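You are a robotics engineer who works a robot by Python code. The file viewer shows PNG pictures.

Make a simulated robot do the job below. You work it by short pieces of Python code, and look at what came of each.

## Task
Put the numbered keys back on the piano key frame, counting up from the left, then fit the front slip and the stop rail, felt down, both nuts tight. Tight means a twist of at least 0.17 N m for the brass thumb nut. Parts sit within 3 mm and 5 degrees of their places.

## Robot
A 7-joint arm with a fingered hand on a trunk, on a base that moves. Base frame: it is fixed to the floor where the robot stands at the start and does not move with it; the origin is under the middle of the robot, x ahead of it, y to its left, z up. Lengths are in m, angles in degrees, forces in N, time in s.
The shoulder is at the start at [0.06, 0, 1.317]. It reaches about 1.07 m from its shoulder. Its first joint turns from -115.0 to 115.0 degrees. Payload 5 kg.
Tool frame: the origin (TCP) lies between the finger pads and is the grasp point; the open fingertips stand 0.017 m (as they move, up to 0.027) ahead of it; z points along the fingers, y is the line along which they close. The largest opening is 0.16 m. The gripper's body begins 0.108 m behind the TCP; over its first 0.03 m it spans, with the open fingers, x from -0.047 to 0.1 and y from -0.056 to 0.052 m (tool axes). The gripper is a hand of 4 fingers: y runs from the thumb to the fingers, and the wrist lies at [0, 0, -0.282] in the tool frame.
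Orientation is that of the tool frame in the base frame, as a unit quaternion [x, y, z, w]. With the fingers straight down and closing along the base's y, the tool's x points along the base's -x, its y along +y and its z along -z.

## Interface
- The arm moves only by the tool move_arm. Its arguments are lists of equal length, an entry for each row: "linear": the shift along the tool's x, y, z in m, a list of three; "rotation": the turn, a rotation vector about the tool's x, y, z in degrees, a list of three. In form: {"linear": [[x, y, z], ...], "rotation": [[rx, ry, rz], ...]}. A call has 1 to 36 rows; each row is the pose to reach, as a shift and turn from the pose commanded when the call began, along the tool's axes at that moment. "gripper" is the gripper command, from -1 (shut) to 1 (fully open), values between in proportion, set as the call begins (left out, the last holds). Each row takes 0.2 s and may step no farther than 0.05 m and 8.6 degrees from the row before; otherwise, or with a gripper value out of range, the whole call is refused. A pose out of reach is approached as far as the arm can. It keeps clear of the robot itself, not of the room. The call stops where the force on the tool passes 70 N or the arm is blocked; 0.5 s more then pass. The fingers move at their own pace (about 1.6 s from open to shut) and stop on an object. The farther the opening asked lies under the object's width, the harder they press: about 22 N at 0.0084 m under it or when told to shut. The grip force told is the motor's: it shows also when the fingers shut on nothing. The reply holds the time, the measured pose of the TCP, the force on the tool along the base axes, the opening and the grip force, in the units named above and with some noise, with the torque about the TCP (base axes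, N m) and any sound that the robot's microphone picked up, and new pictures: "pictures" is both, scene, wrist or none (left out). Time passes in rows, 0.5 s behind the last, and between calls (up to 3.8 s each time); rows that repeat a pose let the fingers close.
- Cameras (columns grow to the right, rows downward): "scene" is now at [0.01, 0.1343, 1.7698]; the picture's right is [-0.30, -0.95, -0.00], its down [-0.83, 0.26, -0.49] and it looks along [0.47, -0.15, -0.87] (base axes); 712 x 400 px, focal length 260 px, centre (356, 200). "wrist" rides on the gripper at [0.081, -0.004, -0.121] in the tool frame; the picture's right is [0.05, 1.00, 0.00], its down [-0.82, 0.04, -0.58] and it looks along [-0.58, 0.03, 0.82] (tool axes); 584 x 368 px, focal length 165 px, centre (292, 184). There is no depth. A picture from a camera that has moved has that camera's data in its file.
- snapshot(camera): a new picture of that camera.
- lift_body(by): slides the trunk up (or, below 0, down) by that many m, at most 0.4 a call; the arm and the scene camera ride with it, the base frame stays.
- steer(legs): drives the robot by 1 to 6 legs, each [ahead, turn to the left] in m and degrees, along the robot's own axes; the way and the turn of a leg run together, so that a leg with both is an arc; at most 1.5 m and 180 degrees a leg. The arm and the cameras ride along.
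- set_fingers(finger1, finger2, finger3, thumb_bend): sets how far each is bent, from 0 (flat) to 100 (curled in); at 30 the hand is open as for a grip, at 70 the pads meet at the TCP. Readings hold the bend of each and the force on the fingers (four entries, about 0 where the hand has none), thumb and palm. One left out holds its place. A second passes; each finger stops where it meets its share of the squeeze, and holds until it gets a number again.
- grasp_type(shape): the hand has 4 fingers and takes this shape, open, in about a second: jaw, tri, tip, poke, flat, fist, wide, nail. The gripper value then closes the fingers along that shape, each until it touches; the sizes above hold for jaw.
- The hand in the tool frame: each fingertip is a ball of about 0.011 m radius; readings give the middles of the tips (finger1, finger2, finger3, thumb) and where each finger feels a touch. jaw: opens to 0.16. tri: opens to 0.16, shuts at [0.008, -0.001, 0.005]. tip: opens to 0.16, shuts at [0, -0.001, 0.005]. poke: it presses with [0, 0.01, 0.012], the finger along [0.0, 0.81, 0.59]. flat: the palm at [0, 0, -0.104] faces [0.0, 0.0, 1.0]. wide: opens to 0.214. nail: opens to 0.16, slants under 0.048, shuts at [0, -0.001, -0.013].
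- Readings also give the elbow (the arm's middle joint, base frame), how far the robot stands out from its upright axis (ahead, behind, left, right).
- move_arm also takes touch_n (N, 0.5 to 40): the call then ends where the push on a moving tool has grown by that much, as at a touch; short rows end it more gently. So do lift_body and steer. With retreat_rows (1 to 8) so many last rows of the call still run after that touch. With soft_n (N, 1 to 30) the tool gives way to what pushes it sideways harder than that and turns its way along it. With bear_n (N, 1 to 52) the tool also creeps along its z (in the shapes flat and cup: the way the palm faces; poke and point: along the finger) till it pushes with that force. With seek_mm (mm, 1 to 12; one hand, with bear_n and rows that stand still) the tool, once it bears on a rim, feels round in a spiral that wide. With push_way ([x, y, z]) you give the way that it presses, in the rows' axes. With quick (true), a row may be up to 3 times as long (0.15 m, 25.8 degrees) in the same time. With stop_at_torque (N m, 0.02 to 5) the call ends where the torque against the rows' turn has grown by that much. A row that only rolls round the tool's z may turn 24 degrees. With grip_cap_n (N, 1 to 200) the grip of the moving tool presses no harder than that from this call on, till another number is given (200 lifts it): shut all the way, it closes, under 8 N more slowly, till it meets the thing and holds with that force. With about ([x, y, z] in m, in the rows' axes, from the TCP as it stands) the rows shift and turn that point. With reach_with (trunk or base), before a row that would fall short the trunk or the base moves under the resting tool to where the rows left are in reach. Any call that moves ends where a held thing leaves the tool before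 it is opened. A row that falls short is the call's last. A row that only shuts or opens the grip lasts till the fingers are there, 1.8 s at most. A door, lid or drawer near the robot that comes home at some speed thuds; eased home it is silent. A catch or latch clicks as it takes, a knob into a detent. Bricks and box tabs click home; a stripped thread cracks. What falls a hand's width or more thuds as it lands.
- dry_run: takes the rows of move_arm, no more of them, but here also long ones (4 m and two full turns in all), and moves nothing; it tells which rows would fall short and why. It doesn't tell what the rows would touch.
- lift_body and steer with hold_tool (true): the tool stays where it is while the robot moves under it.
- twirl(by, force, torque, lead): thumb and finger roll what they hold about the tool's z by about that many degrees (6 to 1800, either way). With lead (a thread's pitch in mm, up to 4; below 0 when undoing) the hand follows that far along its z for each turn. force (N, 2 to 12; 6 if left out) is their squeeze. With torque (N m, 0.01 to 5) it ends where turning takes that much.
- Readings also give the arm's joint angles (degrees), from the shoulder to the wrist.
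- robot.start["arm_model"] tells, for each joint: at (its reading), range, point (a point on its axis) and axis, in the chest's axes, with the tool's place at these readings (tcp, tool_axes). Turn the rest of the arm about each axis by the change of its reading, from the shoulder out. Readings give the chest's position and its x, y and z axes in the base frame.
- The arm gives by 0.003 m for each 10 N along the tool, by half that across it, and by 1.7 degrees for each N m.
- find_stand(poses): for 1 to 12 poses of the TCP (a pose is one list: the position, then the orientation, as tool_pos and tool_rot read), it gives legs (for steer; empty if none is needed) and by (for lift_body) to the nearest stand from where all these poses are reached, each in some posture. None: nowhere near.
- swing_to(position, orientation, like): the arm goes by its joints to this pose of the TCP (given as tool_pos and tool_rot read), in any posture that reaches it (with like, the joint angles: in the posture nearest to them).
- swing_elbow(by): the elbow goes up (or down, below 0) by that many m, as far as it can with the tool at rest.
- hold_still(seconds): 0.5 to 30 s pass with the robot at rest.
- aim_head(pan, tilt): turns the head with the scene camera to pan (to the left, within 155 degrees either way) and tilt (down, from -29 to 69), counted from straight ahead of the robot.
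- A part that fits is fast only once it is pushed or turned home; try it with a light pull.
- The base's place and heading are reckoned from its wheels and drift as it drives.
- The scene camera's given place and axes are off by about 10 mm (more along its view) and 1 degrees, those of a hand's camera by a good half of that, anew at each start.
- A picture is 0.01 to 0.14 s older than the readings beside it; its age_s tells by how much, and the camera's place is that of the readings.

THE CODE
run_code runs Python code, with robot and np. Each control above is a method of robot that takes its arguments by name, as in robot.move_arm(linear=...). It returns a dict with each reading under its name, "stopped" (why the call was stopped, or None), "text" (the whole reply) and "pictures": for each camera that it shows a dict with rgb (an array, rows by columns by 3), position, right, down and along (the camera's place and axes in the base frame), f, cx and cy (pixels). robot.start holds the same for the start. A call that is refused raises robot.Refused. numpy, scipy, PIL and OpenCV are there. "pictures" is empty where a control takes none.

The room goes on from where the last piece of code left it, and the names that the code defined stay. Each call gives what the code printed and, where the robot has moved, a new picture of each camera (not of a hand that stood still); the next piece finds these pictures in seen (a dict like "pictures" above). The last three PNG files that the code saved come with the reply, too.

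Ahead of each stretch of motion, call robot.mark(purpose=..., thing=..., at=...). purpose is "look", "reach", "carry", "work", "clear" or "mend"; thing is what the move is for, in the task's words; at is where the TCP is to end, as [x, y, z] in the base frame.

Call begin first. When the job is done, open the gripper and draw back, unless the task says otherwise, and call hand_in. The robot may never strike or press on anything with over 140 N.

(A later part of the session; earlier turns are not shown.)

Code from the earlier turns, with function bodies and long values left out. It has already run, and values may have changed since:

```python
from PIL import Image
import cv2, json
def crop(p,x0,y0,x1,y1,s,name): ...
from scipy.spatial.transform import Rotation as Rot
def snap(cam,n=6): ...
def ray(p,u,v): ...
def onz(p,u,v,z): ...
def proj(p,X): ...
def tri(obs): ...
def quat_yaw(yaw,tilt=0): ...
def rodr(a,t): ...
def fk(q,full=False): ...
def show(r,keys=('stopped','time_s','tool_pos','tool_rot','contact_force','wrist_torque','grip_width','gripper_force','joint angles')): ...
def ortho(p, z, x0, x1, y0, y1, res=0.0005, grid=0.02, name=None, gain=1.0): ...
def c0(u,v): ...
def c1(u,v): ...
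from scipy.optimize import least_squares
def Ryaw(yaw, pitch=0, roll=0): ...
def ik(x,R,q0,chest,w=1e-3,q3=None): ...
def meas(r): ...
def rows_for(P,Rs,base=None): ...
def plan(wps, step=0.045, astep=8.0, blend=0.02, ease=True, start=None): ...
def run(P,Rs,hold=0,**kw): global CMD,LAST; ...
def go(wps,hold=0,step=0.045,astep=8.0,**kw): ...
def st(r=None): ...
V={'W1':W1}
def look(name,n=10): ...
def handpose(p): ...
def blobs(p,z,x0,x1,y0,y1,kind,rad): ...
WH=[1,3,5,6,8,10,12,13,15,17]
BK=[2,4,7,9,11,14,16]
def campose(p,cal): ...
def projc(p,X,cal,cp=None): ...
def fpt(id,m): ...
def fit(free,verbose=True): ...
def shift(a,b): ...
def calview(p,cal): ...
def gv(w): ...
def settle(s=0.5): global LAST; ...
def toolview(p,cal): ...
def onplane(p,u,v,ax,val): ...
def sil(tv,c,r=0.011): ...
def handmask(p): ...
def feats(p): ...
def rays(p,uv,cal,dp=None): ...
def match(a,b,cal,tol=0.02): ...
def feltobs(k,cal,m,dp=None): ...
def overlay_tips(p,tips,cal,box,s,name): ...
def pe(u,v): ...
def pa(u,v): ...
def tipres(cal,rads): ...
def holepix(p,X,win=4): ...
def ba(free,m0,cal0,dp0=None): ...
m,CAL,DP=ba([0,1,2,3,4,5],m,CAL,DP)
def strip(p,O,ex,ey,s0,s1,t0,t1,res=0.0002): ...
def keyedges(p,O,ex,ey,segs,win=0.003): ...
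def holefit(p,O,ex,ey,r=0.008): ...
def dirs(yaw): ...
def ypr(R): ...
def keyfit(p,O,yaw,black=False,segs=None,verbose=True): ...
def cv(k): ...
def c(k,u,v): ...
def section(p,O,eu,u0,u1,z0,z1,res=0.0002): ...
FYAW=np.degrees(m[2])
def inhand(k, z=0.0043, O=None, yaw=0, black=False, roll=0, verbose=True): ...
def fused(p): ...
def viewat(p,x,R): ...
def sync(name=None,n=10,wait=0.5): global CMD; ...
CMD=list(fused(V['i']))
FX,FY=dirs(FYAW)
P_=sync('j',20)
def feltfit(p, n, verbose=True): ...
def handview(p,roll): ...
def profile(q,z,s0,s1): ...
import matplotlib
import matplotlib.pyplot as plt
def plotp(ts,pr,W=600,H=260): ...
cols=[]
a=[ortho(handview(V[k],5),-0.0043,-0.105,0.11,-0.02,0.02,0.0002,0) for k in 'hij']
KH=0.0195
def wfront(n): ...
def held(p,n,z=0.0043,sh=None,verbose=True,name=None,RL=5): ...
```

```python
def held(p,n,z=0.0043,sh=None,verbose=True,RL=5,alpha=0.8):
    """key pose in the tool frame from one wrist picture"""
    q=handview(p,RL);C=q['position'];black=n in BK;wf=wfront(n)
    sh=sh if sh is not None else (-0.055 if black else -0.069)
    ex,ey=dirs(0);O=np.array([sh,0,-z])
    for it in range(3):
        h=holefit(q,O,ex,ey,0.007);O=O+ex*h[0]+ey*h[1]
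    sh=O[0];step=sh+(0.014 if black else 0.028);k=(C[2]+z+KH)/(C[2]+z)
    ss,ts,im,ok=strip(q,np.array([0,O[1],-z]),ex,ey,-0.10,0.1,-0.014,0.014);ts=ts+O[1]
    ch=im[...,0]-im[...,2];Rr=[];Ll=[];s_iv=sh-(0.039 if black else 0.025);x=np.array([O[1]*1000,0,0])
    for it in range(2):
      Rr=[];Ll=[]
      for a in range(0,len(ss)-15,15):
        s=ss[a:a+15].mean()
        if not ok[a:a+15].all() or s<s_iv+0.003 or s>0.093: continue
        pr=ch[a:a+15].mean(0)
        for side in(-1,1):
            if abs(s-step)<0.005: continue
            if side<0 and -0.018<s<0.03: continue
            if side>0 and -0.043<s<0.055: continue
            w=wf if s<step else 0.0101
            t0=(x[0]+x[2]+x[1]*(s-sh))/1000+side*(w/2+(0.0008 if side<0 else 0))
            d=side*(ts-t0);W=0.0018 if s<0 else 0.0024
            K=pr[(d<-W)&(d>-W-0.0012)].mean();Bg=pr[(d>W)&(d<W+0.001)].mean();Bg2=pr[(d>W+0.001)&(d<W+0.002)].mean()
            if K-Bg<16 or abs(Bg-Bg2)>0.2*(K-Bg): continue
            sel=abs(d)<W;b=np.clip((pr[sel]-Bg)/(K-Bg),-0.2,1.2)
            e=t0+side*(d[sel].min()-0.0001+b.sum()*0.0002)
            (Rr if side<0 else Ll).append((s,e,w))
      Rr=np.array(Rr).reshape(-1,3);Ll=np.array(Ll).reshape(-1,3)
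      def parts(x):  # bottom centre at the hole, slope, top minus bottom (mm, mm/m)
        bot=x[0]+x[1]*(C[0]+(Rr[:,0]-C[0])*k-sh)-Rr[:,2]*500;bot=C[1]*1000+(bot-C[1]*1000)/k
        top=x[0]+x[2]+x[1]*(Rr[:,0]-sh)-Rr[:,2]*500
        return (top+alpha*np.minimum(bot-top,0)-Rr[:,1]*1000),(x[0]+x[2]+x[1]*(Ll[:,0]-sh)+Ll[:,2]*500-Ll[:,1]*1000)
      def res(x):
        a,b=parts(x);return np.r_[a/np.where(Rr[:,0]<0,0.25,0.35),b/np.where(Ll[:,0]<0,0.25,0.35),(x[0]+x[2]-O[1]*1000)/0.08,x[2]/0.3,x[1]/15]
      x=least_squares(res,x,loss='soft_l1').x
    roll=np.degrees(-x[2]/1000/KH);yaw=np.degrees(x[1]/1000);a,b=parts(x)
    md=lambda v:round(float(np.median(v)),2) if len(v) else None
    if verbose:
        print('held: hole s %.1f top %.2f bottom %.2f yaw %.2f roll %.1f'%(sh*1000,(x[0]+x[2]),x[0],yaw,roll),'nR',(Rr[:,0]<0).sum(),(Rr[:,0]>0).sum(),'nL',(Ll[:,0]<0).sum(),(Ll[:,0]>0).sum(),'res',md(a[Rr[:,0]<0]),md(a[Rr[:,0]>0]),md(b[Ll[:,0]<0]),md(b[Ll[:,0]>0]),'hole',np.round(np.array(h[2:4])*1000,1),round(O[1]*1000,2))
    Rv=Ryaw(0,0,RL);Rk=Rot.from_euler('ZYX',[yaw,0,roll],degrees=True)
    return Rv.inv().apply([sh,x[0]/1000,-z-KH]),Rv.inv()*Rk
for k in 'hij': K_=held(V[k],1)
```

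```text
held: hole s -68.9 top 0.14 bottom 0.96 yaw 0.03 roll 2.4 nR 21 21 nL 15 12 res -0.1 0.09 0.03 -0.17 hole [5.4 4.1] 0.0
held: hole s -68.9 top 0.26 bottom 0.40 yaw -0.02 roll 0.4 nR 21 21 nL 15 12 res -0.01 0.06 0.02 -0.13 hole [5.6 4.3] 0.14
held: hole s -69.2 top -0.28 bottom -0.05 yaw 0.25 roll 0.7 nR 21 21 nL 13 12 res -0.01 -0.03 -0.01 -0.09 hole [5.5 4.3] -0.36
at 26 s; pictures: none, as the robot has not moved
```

```python
def aim(n,K,q,zm,pitch=-3.5,dx=0.0003,dy=0.0,dyaw=0):
    hp,Rk=K;B=fpt(('r',n),m)+[q[0],q[1],0]+FX*dx+FY*dy;B[2]=zm+q[2]
    Rw=Rot.from_euler('ZYX',[FYAW+np.degrees(q[3])*0.7+dyaw,pitch,0],degrees=True)
    Rh=Rw*Rk.inv();return B-Rh.apply(hp),Rh
def state(n,K,q,pose):
    hp,Rk=K;x,R=pose;M_=x+R.apply(hp)-fpt(('r',n),m)-q[:3];e=(R*Rk).as_euler('ZYX',degrees=True);e[0]-=FYAW+np.degrees(q[3])*0.7
    L=0.1472 if n in WH else 0.110
    print('  mouth vs pin: along %.2f across %.2f above seat %.1f | yaw %.2f pitch %.2f roll %.2f | front across %.2f, above rest %.1f'%(M_@FX*1000,M_@FY*1000,M_[2]*1000,*e,(M_@FY-L*np.radians(e[0]))*1000,(M_[2]+L*np.radians(e[1]))*1000))
    return M_@FX,M_@FY,M_[2],e
K_=held(V['j'],1);q_=feltfit(P_,1);state(1,K_,q_,CMD)
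go([aim(1,K_,q_,0.8835)],step=0.008);st()
P_=sync('k',12);K_=held(V['k'],1);q_=feltfit(P_,1);state(1,K_,q_,CMD)
crop(V['k'],192,0,392,200,5,'a.png')
```

```text
held: hole s -69.2 top -0.28 bottom -0.05 yaw 0.25 roll 0.7 nR 21 21 nL 13 12 res -0.01 -0.03 -0.01 -0.09 hole [5.5 4.3] -0.36
felts [(2, 0.25, 1.17), (3, 0.32, 1.19), (4, 0.33, 1.16), (5, 0.32, 1.2), (6, 0.31, 1.14), (7, 0.28, 1.17), (8, 0.27, 1.25), (9, 0.23, 1.19), (10, 0.32, 1.25), (11, 0.31, 1.15)]
 frame offset mm [ 0.3   1.17 -0.05] yaw 0.002
  mouth vs pin: along -0.29 across -0.30 above seat 44.2 | yaw 0.27 pitch -3.79 roll 0.51 | front across -1.00, above rest 34.5
t 27.2 pos [0.7951 0.1108 0.9116] ypr [-1.28 -3.39  4.51] dCMD [0.1 0.6 0.2] F [-0.4, -0.1, -1.4] T [-0.02, -0.01, 0.0] w 0.0075 gf 12.5 ff [3.5, 4.3, 3.6, 0.0, 11.3, 0.0] q [29.3, 43.8, 54.0, 97.0, -55.9, 64.5, -69.3] STOP None
    ['touch: [[0.0301, 0.0034, 0.0055], [0.0004, 0.0044, 0.0067], [-0.0306, 0.0039, 0.0062], [0.0, -0.0063, 0.004]]', "joints allow a turn about the tool's z of: [360.0, -110.0]"]
hand [0.7955 0.1095 0.9125] [-1.27 -3.42  4.6 ] vs cmd [ 0.5 -0.7  1. ] [-0.03  0.08  0.26]
held: hole s -69.2 top -0.30 bottom -0.04 yaw 0.25 roll 0.7 nR 21 20 nL 14 12 res -0.1 -0.0 0.01 -0.15 hole [5.5 4.4] -0.36
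felts [(2, -0.31, 1.15), (3, -0.21, 1.28), (4, -0.27, 1.31), (5, -0.22, 1.37), (6, -0.2, 1.4), (7, -0.26, 1.54), (8, -0.24, 1.58), (9, -0.31, 1.64), (10, -0.21, 1.63), (11, -0.27, 1.72)]
 frame offset mm [-0.19  1.2  -0.73] yaw 0.002
  mouth vs pin: along 1.24 across -0.57 above seat 31.4 | yaw -0.03 pitch -3.42 roll 0.33 | front across -0.49, above rest 22.6
at 28 s; pictures: scene, wrist, a.png
```

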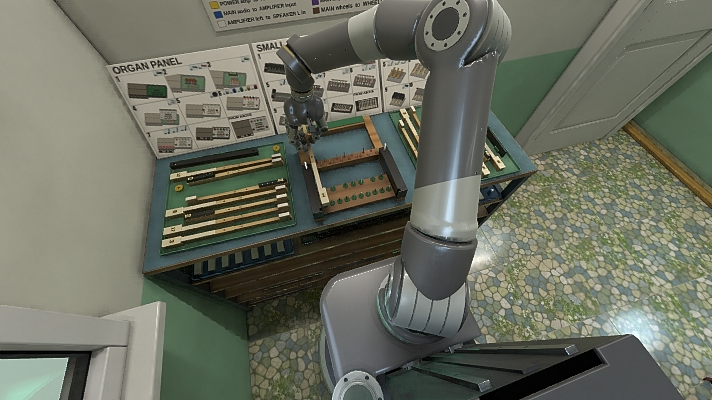

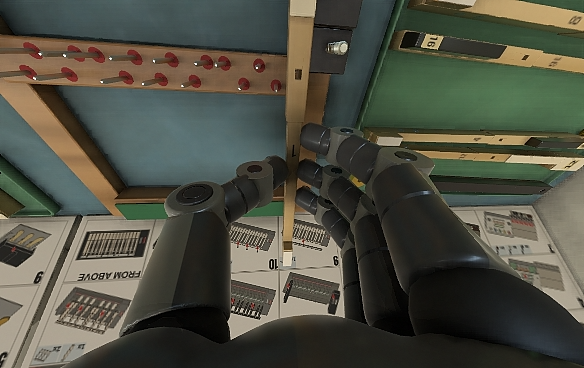

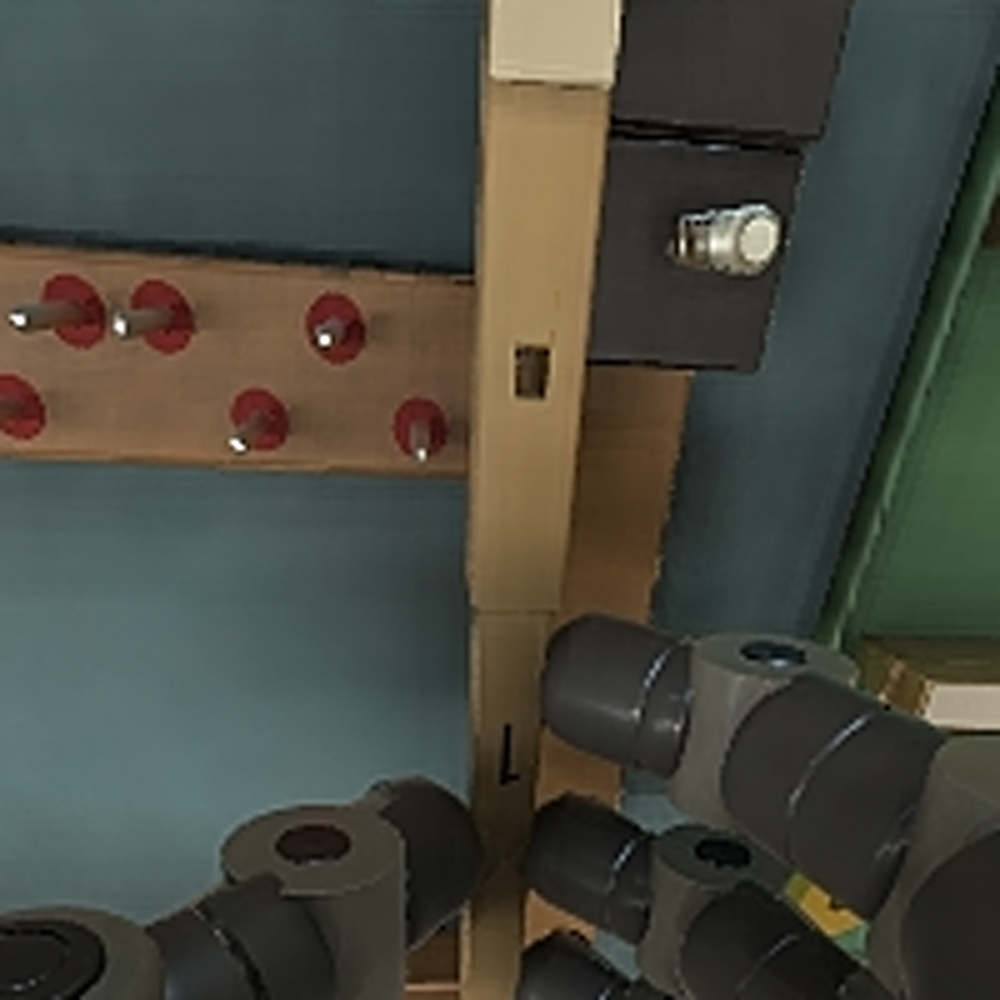

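```python
zs=m[5]
go([aim(1,K_,q_,zs+0.029),aim(1,K_,q_,zs+0.011)],step=0.003,touch_n=2);st()
P_=sync('l',12);st();K2=held(V['l'],1);q_=feltfit(P_,1);state(1,K2,q_,CMD)
crop(V['l'],192,0,392,300,3.5,'a.png')
S=snap('scene',4);crop(S,280,100,400,230,8,'b.png')
```

```text
t 30.0 pos [0.7939 0.1094 0.8949] ypr [-1.15 -3.28  4.16] dCMD [0. 0. 0.] F [-0.4, 1.3, -0.5] T [0.01, -0.05, 0.0] w 0.0073 gf 11.8 ff [3.3, 4.3, 3.2, 0.0, 10.8, 0.0] q [28.7, 45.4, 53.5, 97.8, -57.8, 62.9, -67.0] STOP stopped in row 7: the force on the tool changed by as much as was asked; the commanded pose now lies on the row's line, as far along as the tool got
    ['touch: [[0.0304, 0.0048, 0.0061], [-0.0005, 0.0033, 0.0061], [-0.0305, 0.0048, 0.0063], [0.0, -0.0057, 0.0039]]', "joints allow a turn about the tool's z of: [360.0, -110.0]", "stopped in row 7: the force on the tool changed by as much as was asked; the commanded pose now lies on the row's line, as far along as the tool got"]
hand [0.7946 0.1098 0.895 ] [-1.18 -3.36  4.13] vs cmd [0.7 0.4 0.1] [-0.03 -0.07 -0.03]
t 30.5 pos [0.7939 0.1093 0.895 ] ypr [-1.15 -3.28  4.16] dCMD [-0.7 -0.5 -0. ] F [0.6, -0.4, -1.2] T [-0.04, -0.08, -0.02] w 0.0073 gf 12.1 ff [3.4, 4.3, 3.2, 0.0, 10.7, 0.1] q [28.7, 45.4, 53.5, 97.9, -57.8, 62.9, -67.0] STOP None
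    ['mean force: [0.32, 0.0, -0.62]', 'touch: [[0.0302, 0.0052, 0.0057], [0.0, 0.0034, 0.0059], [-0.0295, 0.0039, 0.0056], [0.0001, -0.0055, 0.0036]]']
held: hole s -69.1 top -0.05 bottom 0.23 yaw 0.08 roll 0.8 nR 21 21 nL 15 12 res -0.0 -0.01 -0.0 -0.03 hole [5.6 4.4] -0.14
felts [(2, 0.75, 1.16), (3, 0.78, 1.05), (4, 0.82, 1.05), (5, 0.8, 1.0), (6, 0.75, 1.04), (7, 0.86, 0.95), (8, 0.85, 0.86), (9, 0.87, 0.85), (10, 0.89, 0.8), (11, 0.93, 0.84)]
 frame offset mm [0.72 1.11 0.37] yaw 0.038
  mouth vs pin: along -0.46 across -0.19 above seat 13.0 | yaw -0.14 pitch -3.36 roll -0.04 | front across 0.17, above rest 4.3
at 31 s; pictures: scene, wrist, a.png, b.png
```

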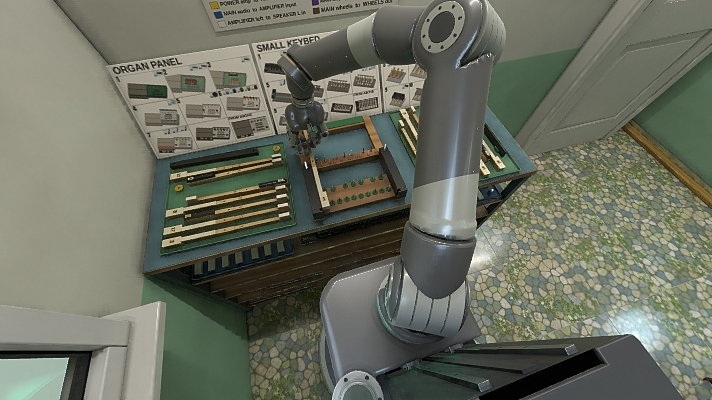

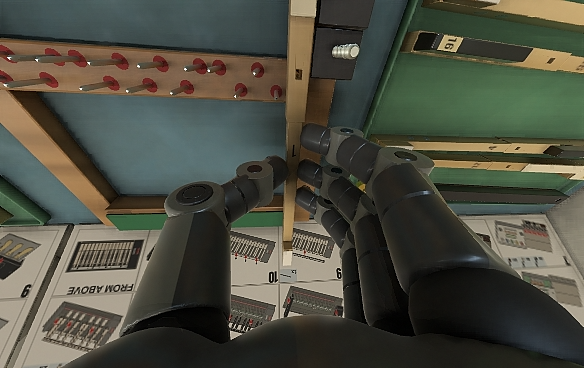

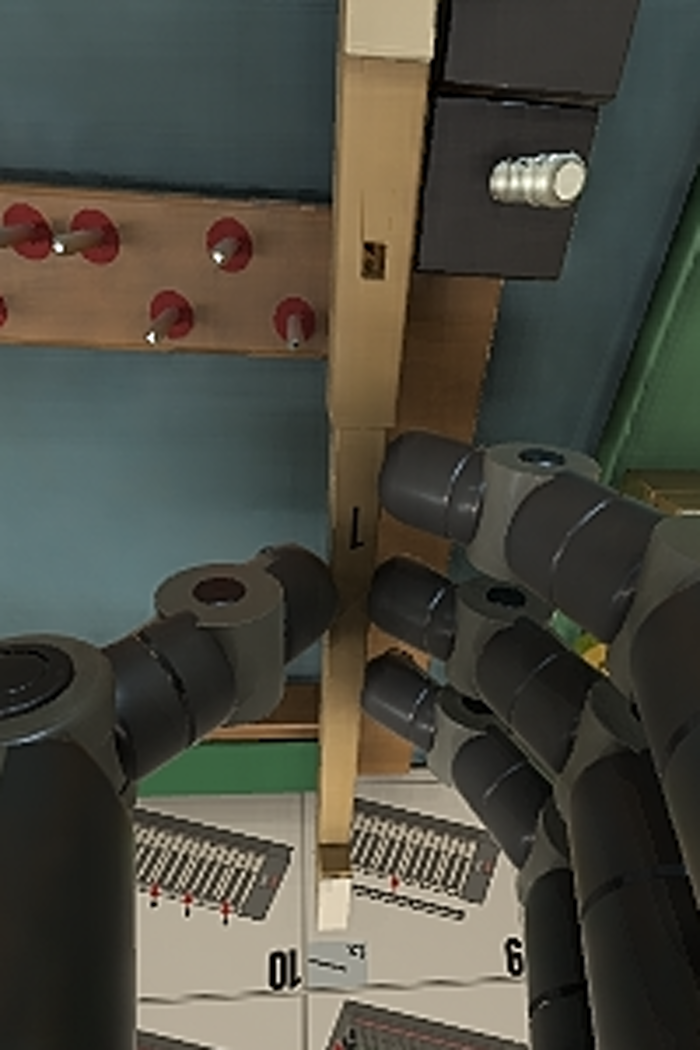

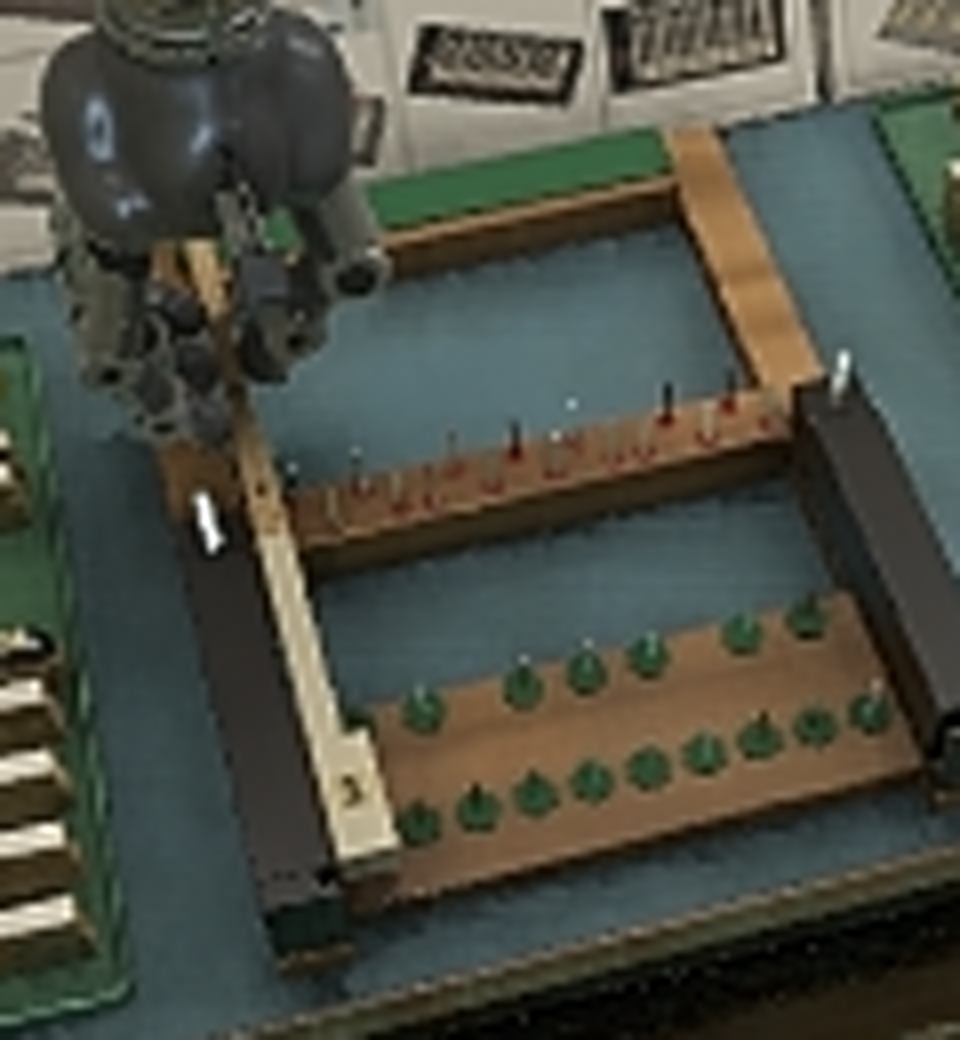

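```python
go([aim(1,K2,q_,zs+0.0012,pitch=-0.5,dx=0)],step=0.003,touch_n=3);st()
settle();st()
robot.mark(purpose='clear',thing='key 1',at=[float(CMD[0][0]),float(CMD[0][1]),0.92])
x,R=CMD
go([(x,R)],hold=1,gripper=gv(0.018));st()
go([(x+[0,0,0.03],Ryaw(FYAW,0,5))],step=0.015);st()
P_=sync('m',12);q_=feltfit(P_,1)
for z in (0.872,0.874,0.876): keyfit(P_,fpt(('r',1),m)*[1,1,0]+[q_[0],q_[1],z],FYAW)
crop(V['m'],192,0,392,300,3.5,'a.png')
S=snap('scene',4);crop(S,280,100,400,230,8,'b.png')
```

```text
t 32.2 pos [0.7957 0.111  0.8787] ypr [-0.94 -0.65  4.36] dCMD [-0.7  0.9 -1.2] F [0.4, 0.6, -1.4] T [0.02, -0.02, 0.02] w 0.0072 gf 11.9 ff [3.3, 4.2, 3.4, 0.0, 10.9, 0.0] q [27.3, 48.4, 52.2, 94.9, -57.7, 65.5, -69.6] STOP None
    ['touch: [[0.03, 0.0048, 0.0058], [-0.0001, 0.0035, 0.0062], [-0.0297, 0.0031, 0.0063], [0.0002, -0.0056, 0.0034]]', "joints allow a turn about the tool's z of: [360.0, -100.0]"]
t 32.7 pos [0.7958 0.1108 0.8784] ypr [-0.94 -0.65  4.36] dCMD [-0.6  0.7 -1.5] F [-0.4, 0.4, -0.4] T [-0.03, -0.04, -0.03] w 0.0072 gf 12.1 ff [3.6, 4.3, 3.1, 0.0, 10.8, 0.1] q [27.3, 48.4, 52.1, 94.9, -57.7, 65.4, -69.6] STOP None
    ['mean force: [0.05, 0.71, -0.58]', 'touch: [[0.03, 0.0048, 0.0063], [0.0, 0.004, 0.0064], [-0.0297, 0.0043, 0.0061], [0.0003, -0.0065, 0.0038]]']
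t 34.2 pos [0.7958 0.1108 0.8787] ypr [-0.94 -0.65  4.36] dCMD [-0.6  0.7 -1.2] F [-0.4, -0.9, 0.0] T [0.0, 0.01, 0.03] w 0.0169 gf 0.1 ff [0.1, 0.0, 0.1, 0.1, 0.0, 0.0] q [27.3, 48.4, 52.1, 94.9, -57.7, 65.5, -69.7] STOP None
    ['mean force: [0.25, 0.19, -0.18]', "joints allow a turn about the tool's z of: [360.0, -100.0]"]
t 35.0 pos [0.7961 0.1111 0.9086] ypr [-0.82 -0.31  4.93] dCMD [-0.3  1.  -1.3] F [0.4, 0.6, 0.0] T [0.01, -0.01, 0.0] w 0.0177 gf 0.0 ff [0.1, 0.0, 0.0, 0.0, 0.0, 0.0] q [28.6, 46.0, 53.8, 94.1, -55.7, 68.6, -72.7] STOP None
    ["joints allow a turn about the tool's z of: [360.0, -100.0]"]
hand [0.7951 0.1096 0.9086] [-0.93 -0.19  5.01] vs cmd [-1.3 -0.5 -1.3] [ 0.05 -0.19  0.01]
felts [(2, -0.07, 1.32), (3, 0.0, 1.38), (4, -0.03, 1.41), (5, 0.0, 1.38), (6, -0.01, 1.4), (7, -0.03, 1.39), (8, -0.01, 1.41), (9, -0.02, 1.44), (10, 0.07, 1.37), (11, 0.05, 1.4)]
 frame offset mm [-0.03  1.35 -0.12] yaw 0.016
key [0.7283 0.1112 0.872 ] -1.089 {'n': (18, 24), 'rms': 0.25, 'wf': 13.06, 'wr': 10.66, 'hole': array([0.16, 5.2 , 3.96]), 'dark': 0.25}
key [0.7282 0.111  0.874 ] -1.091 {'n': (17, 28), 'rms': 0.26, 'wf': 12.91, 'wr': 10.56, 'hole': array([0.17, 5.13, 3.94]), 'dark': 0.25}
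key [0.7281 0.1108 0.876 ] -1.089 {'n': (17, 28), 'rms': 0.26, 'wf': 12.74, 'wr': 10.45, 'hole': array([0.17, 5.06, 3.89]), 'dark': 0.25}
at 36 s; pictures: scene, wrist, a.png, b.png
```

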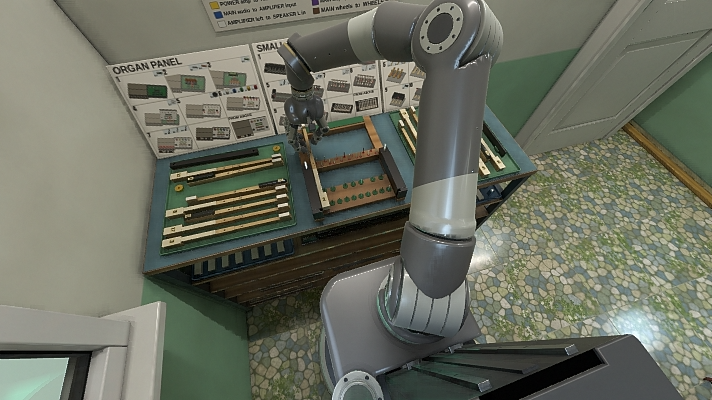

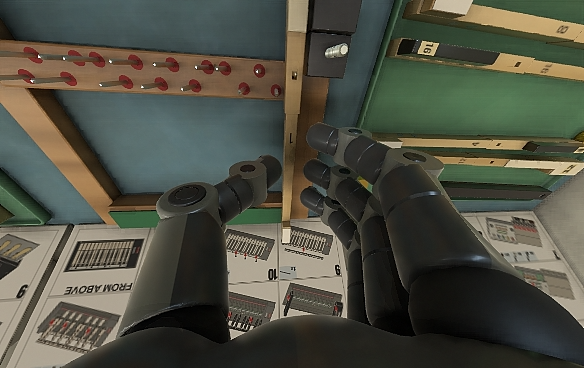

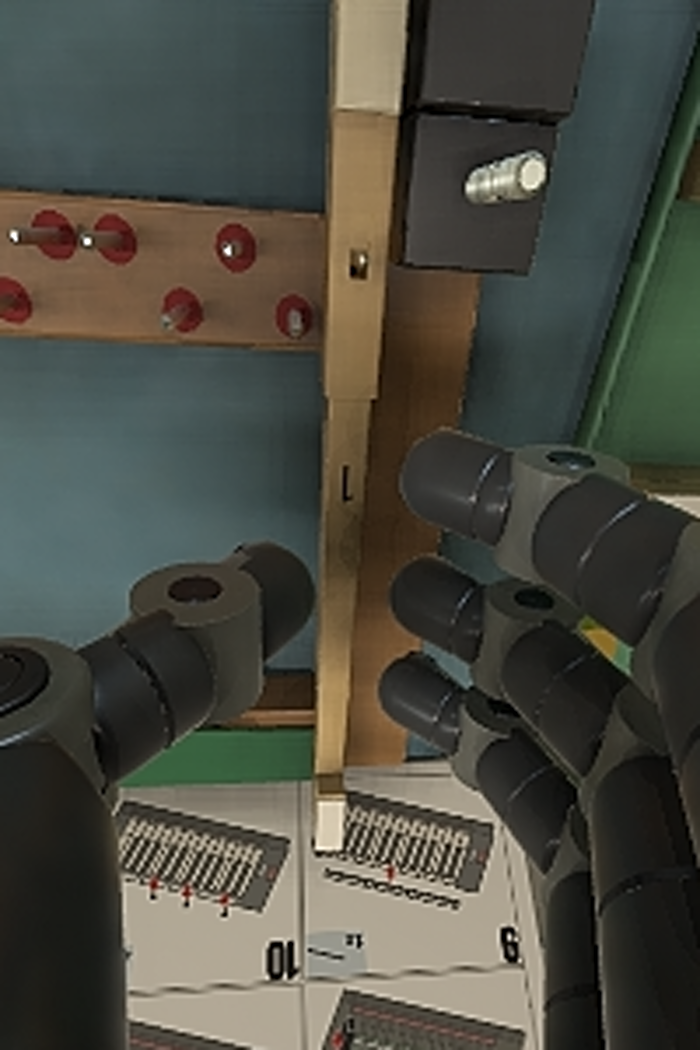

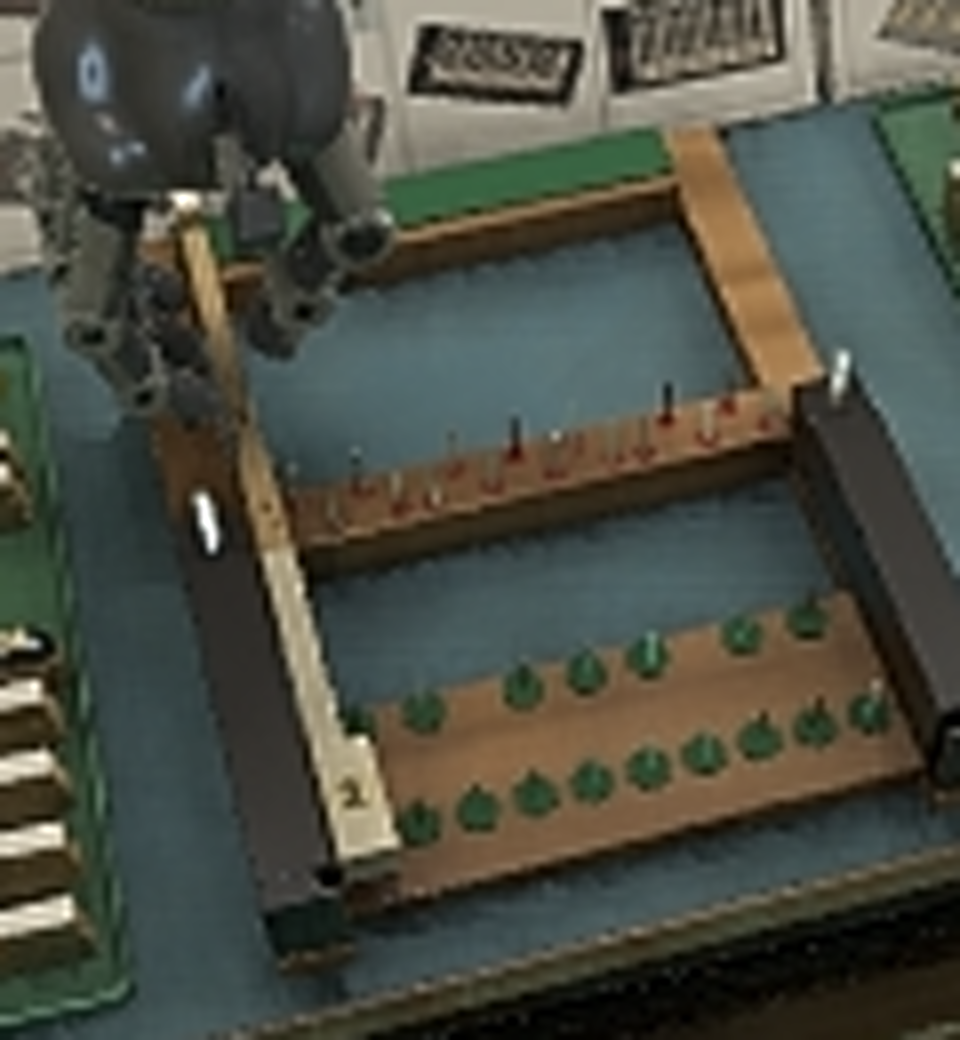

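```python
ZT=0.8415
ortho(cv('W1'),ZT,0.5,0.93,-0.60,-0.19,0.0004,0.02,'a.png')
ortho(cv('a'),ZT,0.54,0.93,-0.60,-0.19,0.0004,0.02,'b.png')
```

```text
at 36 s; pictures: a.png, b.png
```

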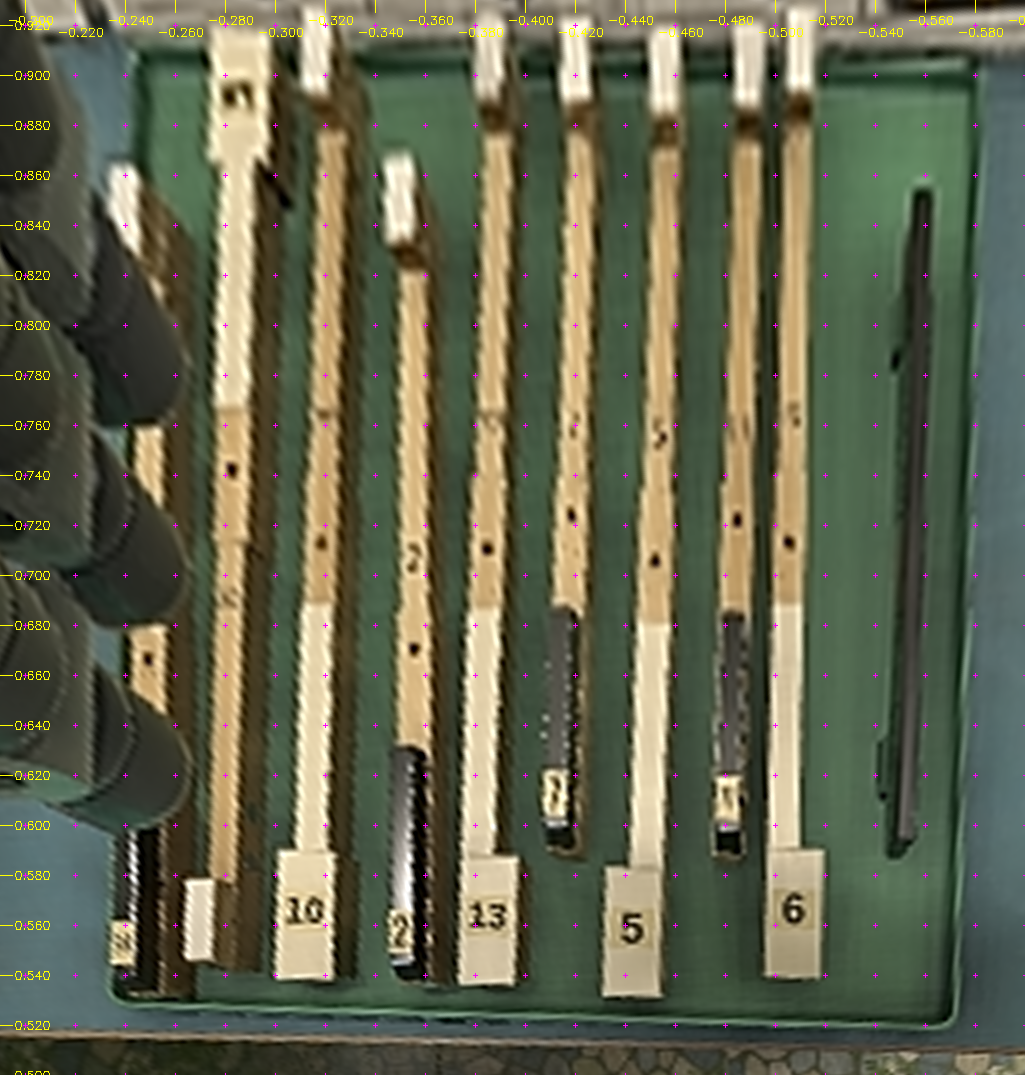

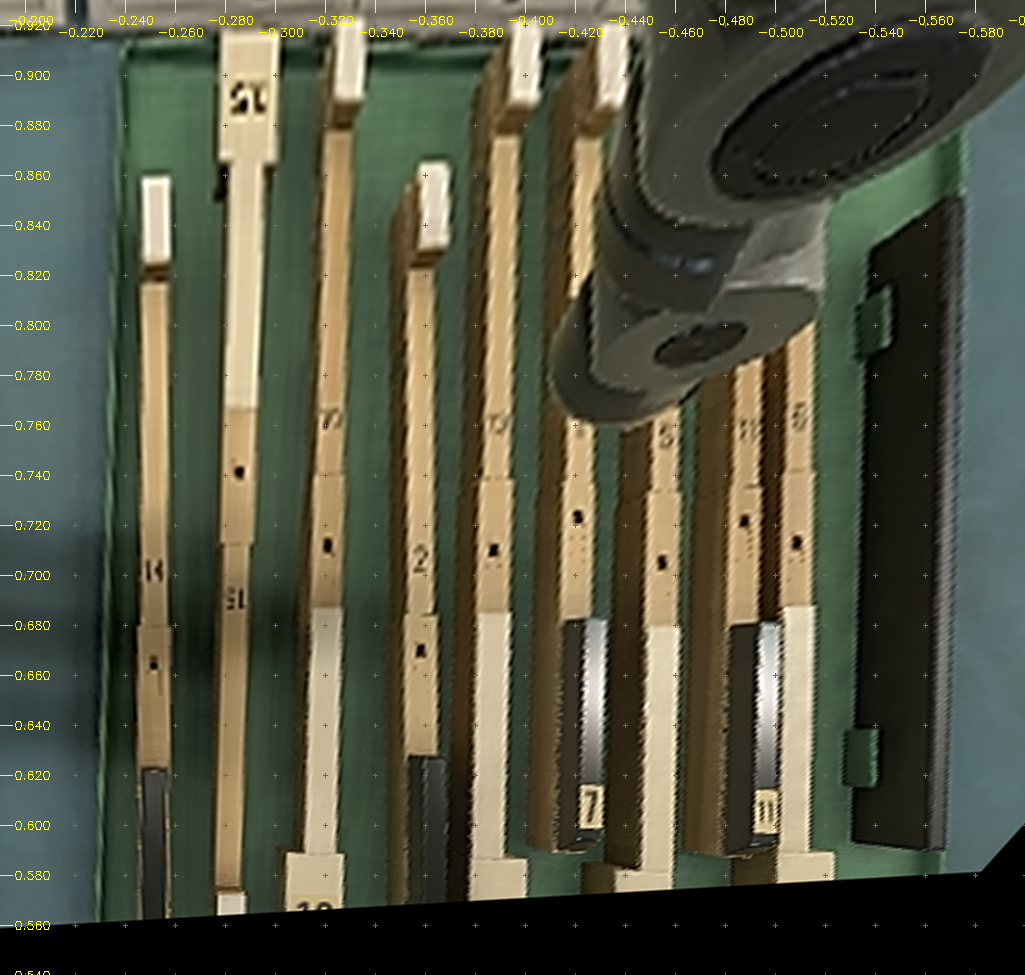

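```python
KP={}
A_=cv('a');W_=cv('W1')
for n,(x,y) in {14:(0.665,-0.251),10:(0.712,-0.320),2:(0.670,-0.357),13:(0.710,-0.386),7:(0.723,-0.420),5:(0.706,-0.453),11:(0.722,-0.486),6:(0.713,-0.507)}.items():
    o=[(p,*holepix(p,[x,y+dy,ZT],3)) for p,dy in((A_,-0.001),(W_,0.002))]
    X,er=tri(o);print(n,X,er);KP[n]=X
ex,ey=dirs(-1.3)
ims=[section(A_,KP[7]+ey*0.005,ex,-0.145,0.03,0.81,0.875),section(A_,KP[11]+ey*0.005,ex,-0.145,0.03,0.81,0.875),section(cv('c'),KP[14]+ey*0.005,ex,-0.145,0.03,0.81,0.875)]
ex,ey=dirs(-92.8)
ims.append(section(viewat(V['j'],*V['j']['pose']),[0.7135,0.3385,0],-ex,-0.145,0.03,0.81,0.875))
Image.fromarray(np.vstack(ims)).save('a.png')
crop(V['k'],380,10,584,90,7,'b.png')
crop(V['i'],300,0,380,60,14,'c.png')
```

```text
14 [ 0.6636 -0.2512  0.8488] [array([-0.,  0.]), array([ 0., -0.])]
10 [ 0.711  -0.3203  0.8441] [array([-0.,  0.]), array([ 0., -0.])]
2 [ 0.6694 -0.3573  0.8434] [array([ 0., -0.]), array([-0.,  0.])]
13 [ 0.7089 -0.3853  0.8456] [array([-0. ,  0.1]), array([ 0. , -0.1])]
7 [ 0.7192 -0.4149  0.8507] [array([ 0.1, -0.5]), array([-0.1,  0.3])]
5 [ 0.7034 -0.4501  0.8475] [array([-0.,  0.]), array([ 0., -0.])]
11 [ 0.7181 -0.4804  0.8492] [array([ 0.1, -0.5]), array([-0.1,  0.3])]
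6 [ 0.7117 -0.5056  0.8444] [array([ 0. , -0.2]), array([-0. ,  0.1])]
at 36 s; pictures: a.png, b.png, c.png
```

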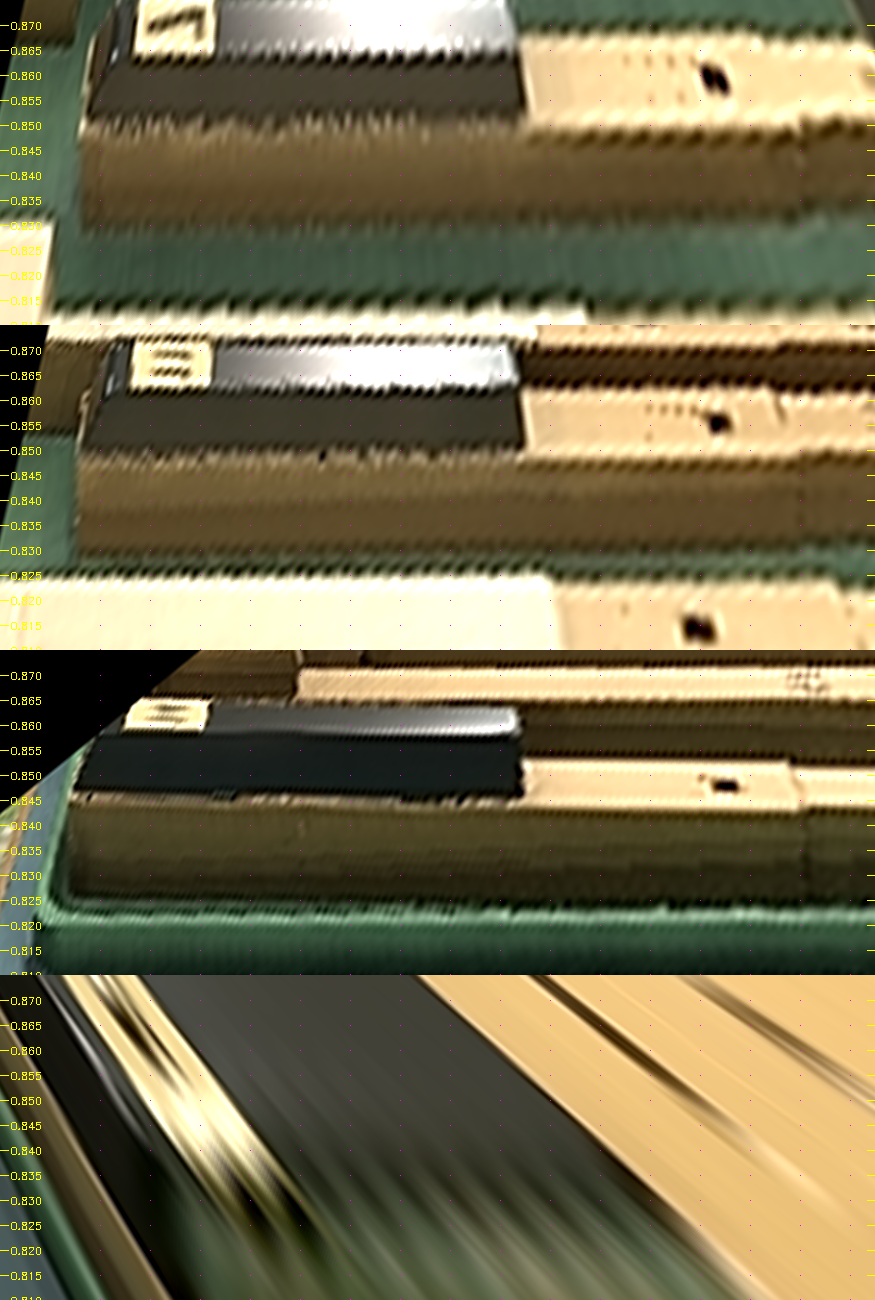

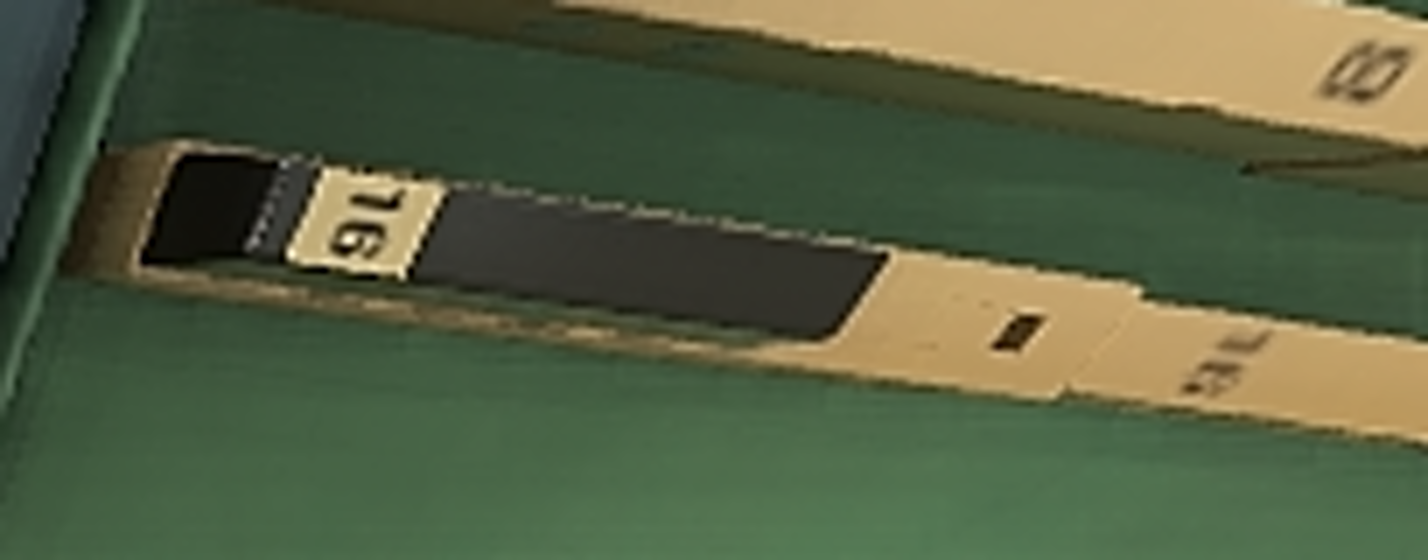

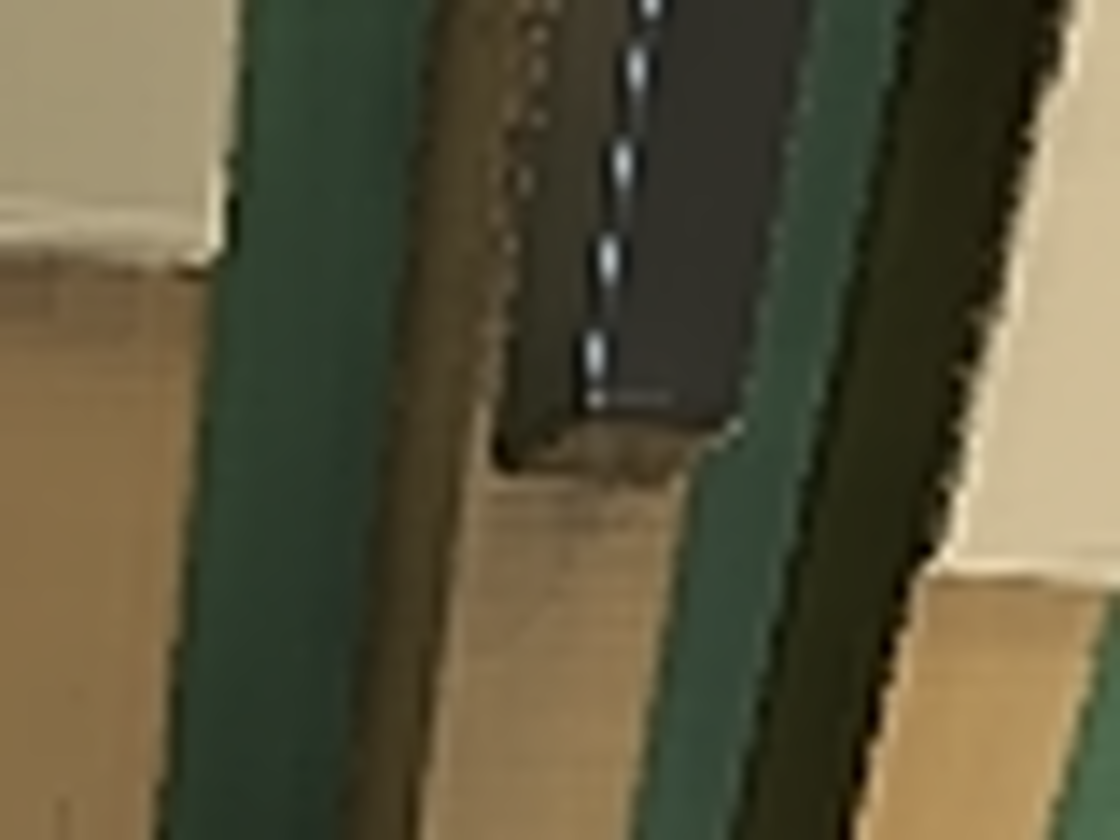

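```python
ZT=0.843
O2=np.array([0.6694,-0.3573,ZT]);O2,Y2,_=keyfit(A_,O2,-0.3,True,segs=[(-0.034,-0.005,0.0131),(0.018,0.14,0.0101)])
ex,ey=dirs(Y2);G=O2-ex*0.082
robot.mark(purpose='reach',thing='key 2',at=[float(G[0]),float(G[1]),0.86])
go([((0.785,0.08,0.945),Ryaw(-1,0,4.5),0.035),((0.62,-0.29,0.945),Ryaw(Y2,0,4.5)),((G[0],G[1],0.885),Ryaw(Y2,0,4.5),0.03)],gripper=gv(0.014));st()
P_=sync('n',10)
for z in (0.842,0.844): keyfit(P_,[*O2[:2],z],Y2,True,segs=[(-0.03,-0.005,0.0131),(0.018,0.14,0.0101)])
crop(V['n'],192,0,392,300,4,'a.png')
ortho(P_,0.857,0.5,0.63,-0.40,-0.31,0.00015,0.01,'b.png')
```

```text
key [ 0.6695 -0.3575  0.843 ] 0.072 {'n': (10, 41), 'rms': 0.14, 'wf': 12.97, 'wr': 10.37, 'hole': array([-0.05,  4.98,  3.63]), 'dark': -0.06}
t 38.8 pos [ 0.587  -0.3588  0.8858] ypr [ 0.11 -0.    4.59] dCMD [-0.5 -1.2  0.8] F [0.4, 0.1, 0.8] T [-0.05, -0.01, -0.05] w 0.0148 gf 0.1 ff [0.0, 0.0, 0.0, 0.0, 0.0, 0.0] q [86.5, 42.0, 53.8, 105.6, -54.0, 65.4, -124.9] STOP None
    ["joints allow a turn about the tool's z of: [360.0, -50.0]"]
hand [ 0.5878 -0.358   0.8856] [ 0.17 -0.02  4.44] vs cmd [ 0.3 -0.4  0.6] [ 0.1  -0.02 -0.06]
key [ 0.671  -0.3547  0.842 ] 0.06 {'n': (8, 41), 'rms': 0.16, 'wf': 13.14, 'wr': 10.77, 'hole': array([0.2 , 5.14, 3.85]), 'dark': -0.09}
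key [ 0.6691 -0.355   0.844 ] 0.069 {'n': (8, 41), 'rms': 0.17, 'wf': 12.97, 'wr': 10.6, 'hole': array([0.2 , 5.08, 3.8 ]), 'dark': -0.09}
at 39 s; pictures: scene, wrist, a.png, b.png
```

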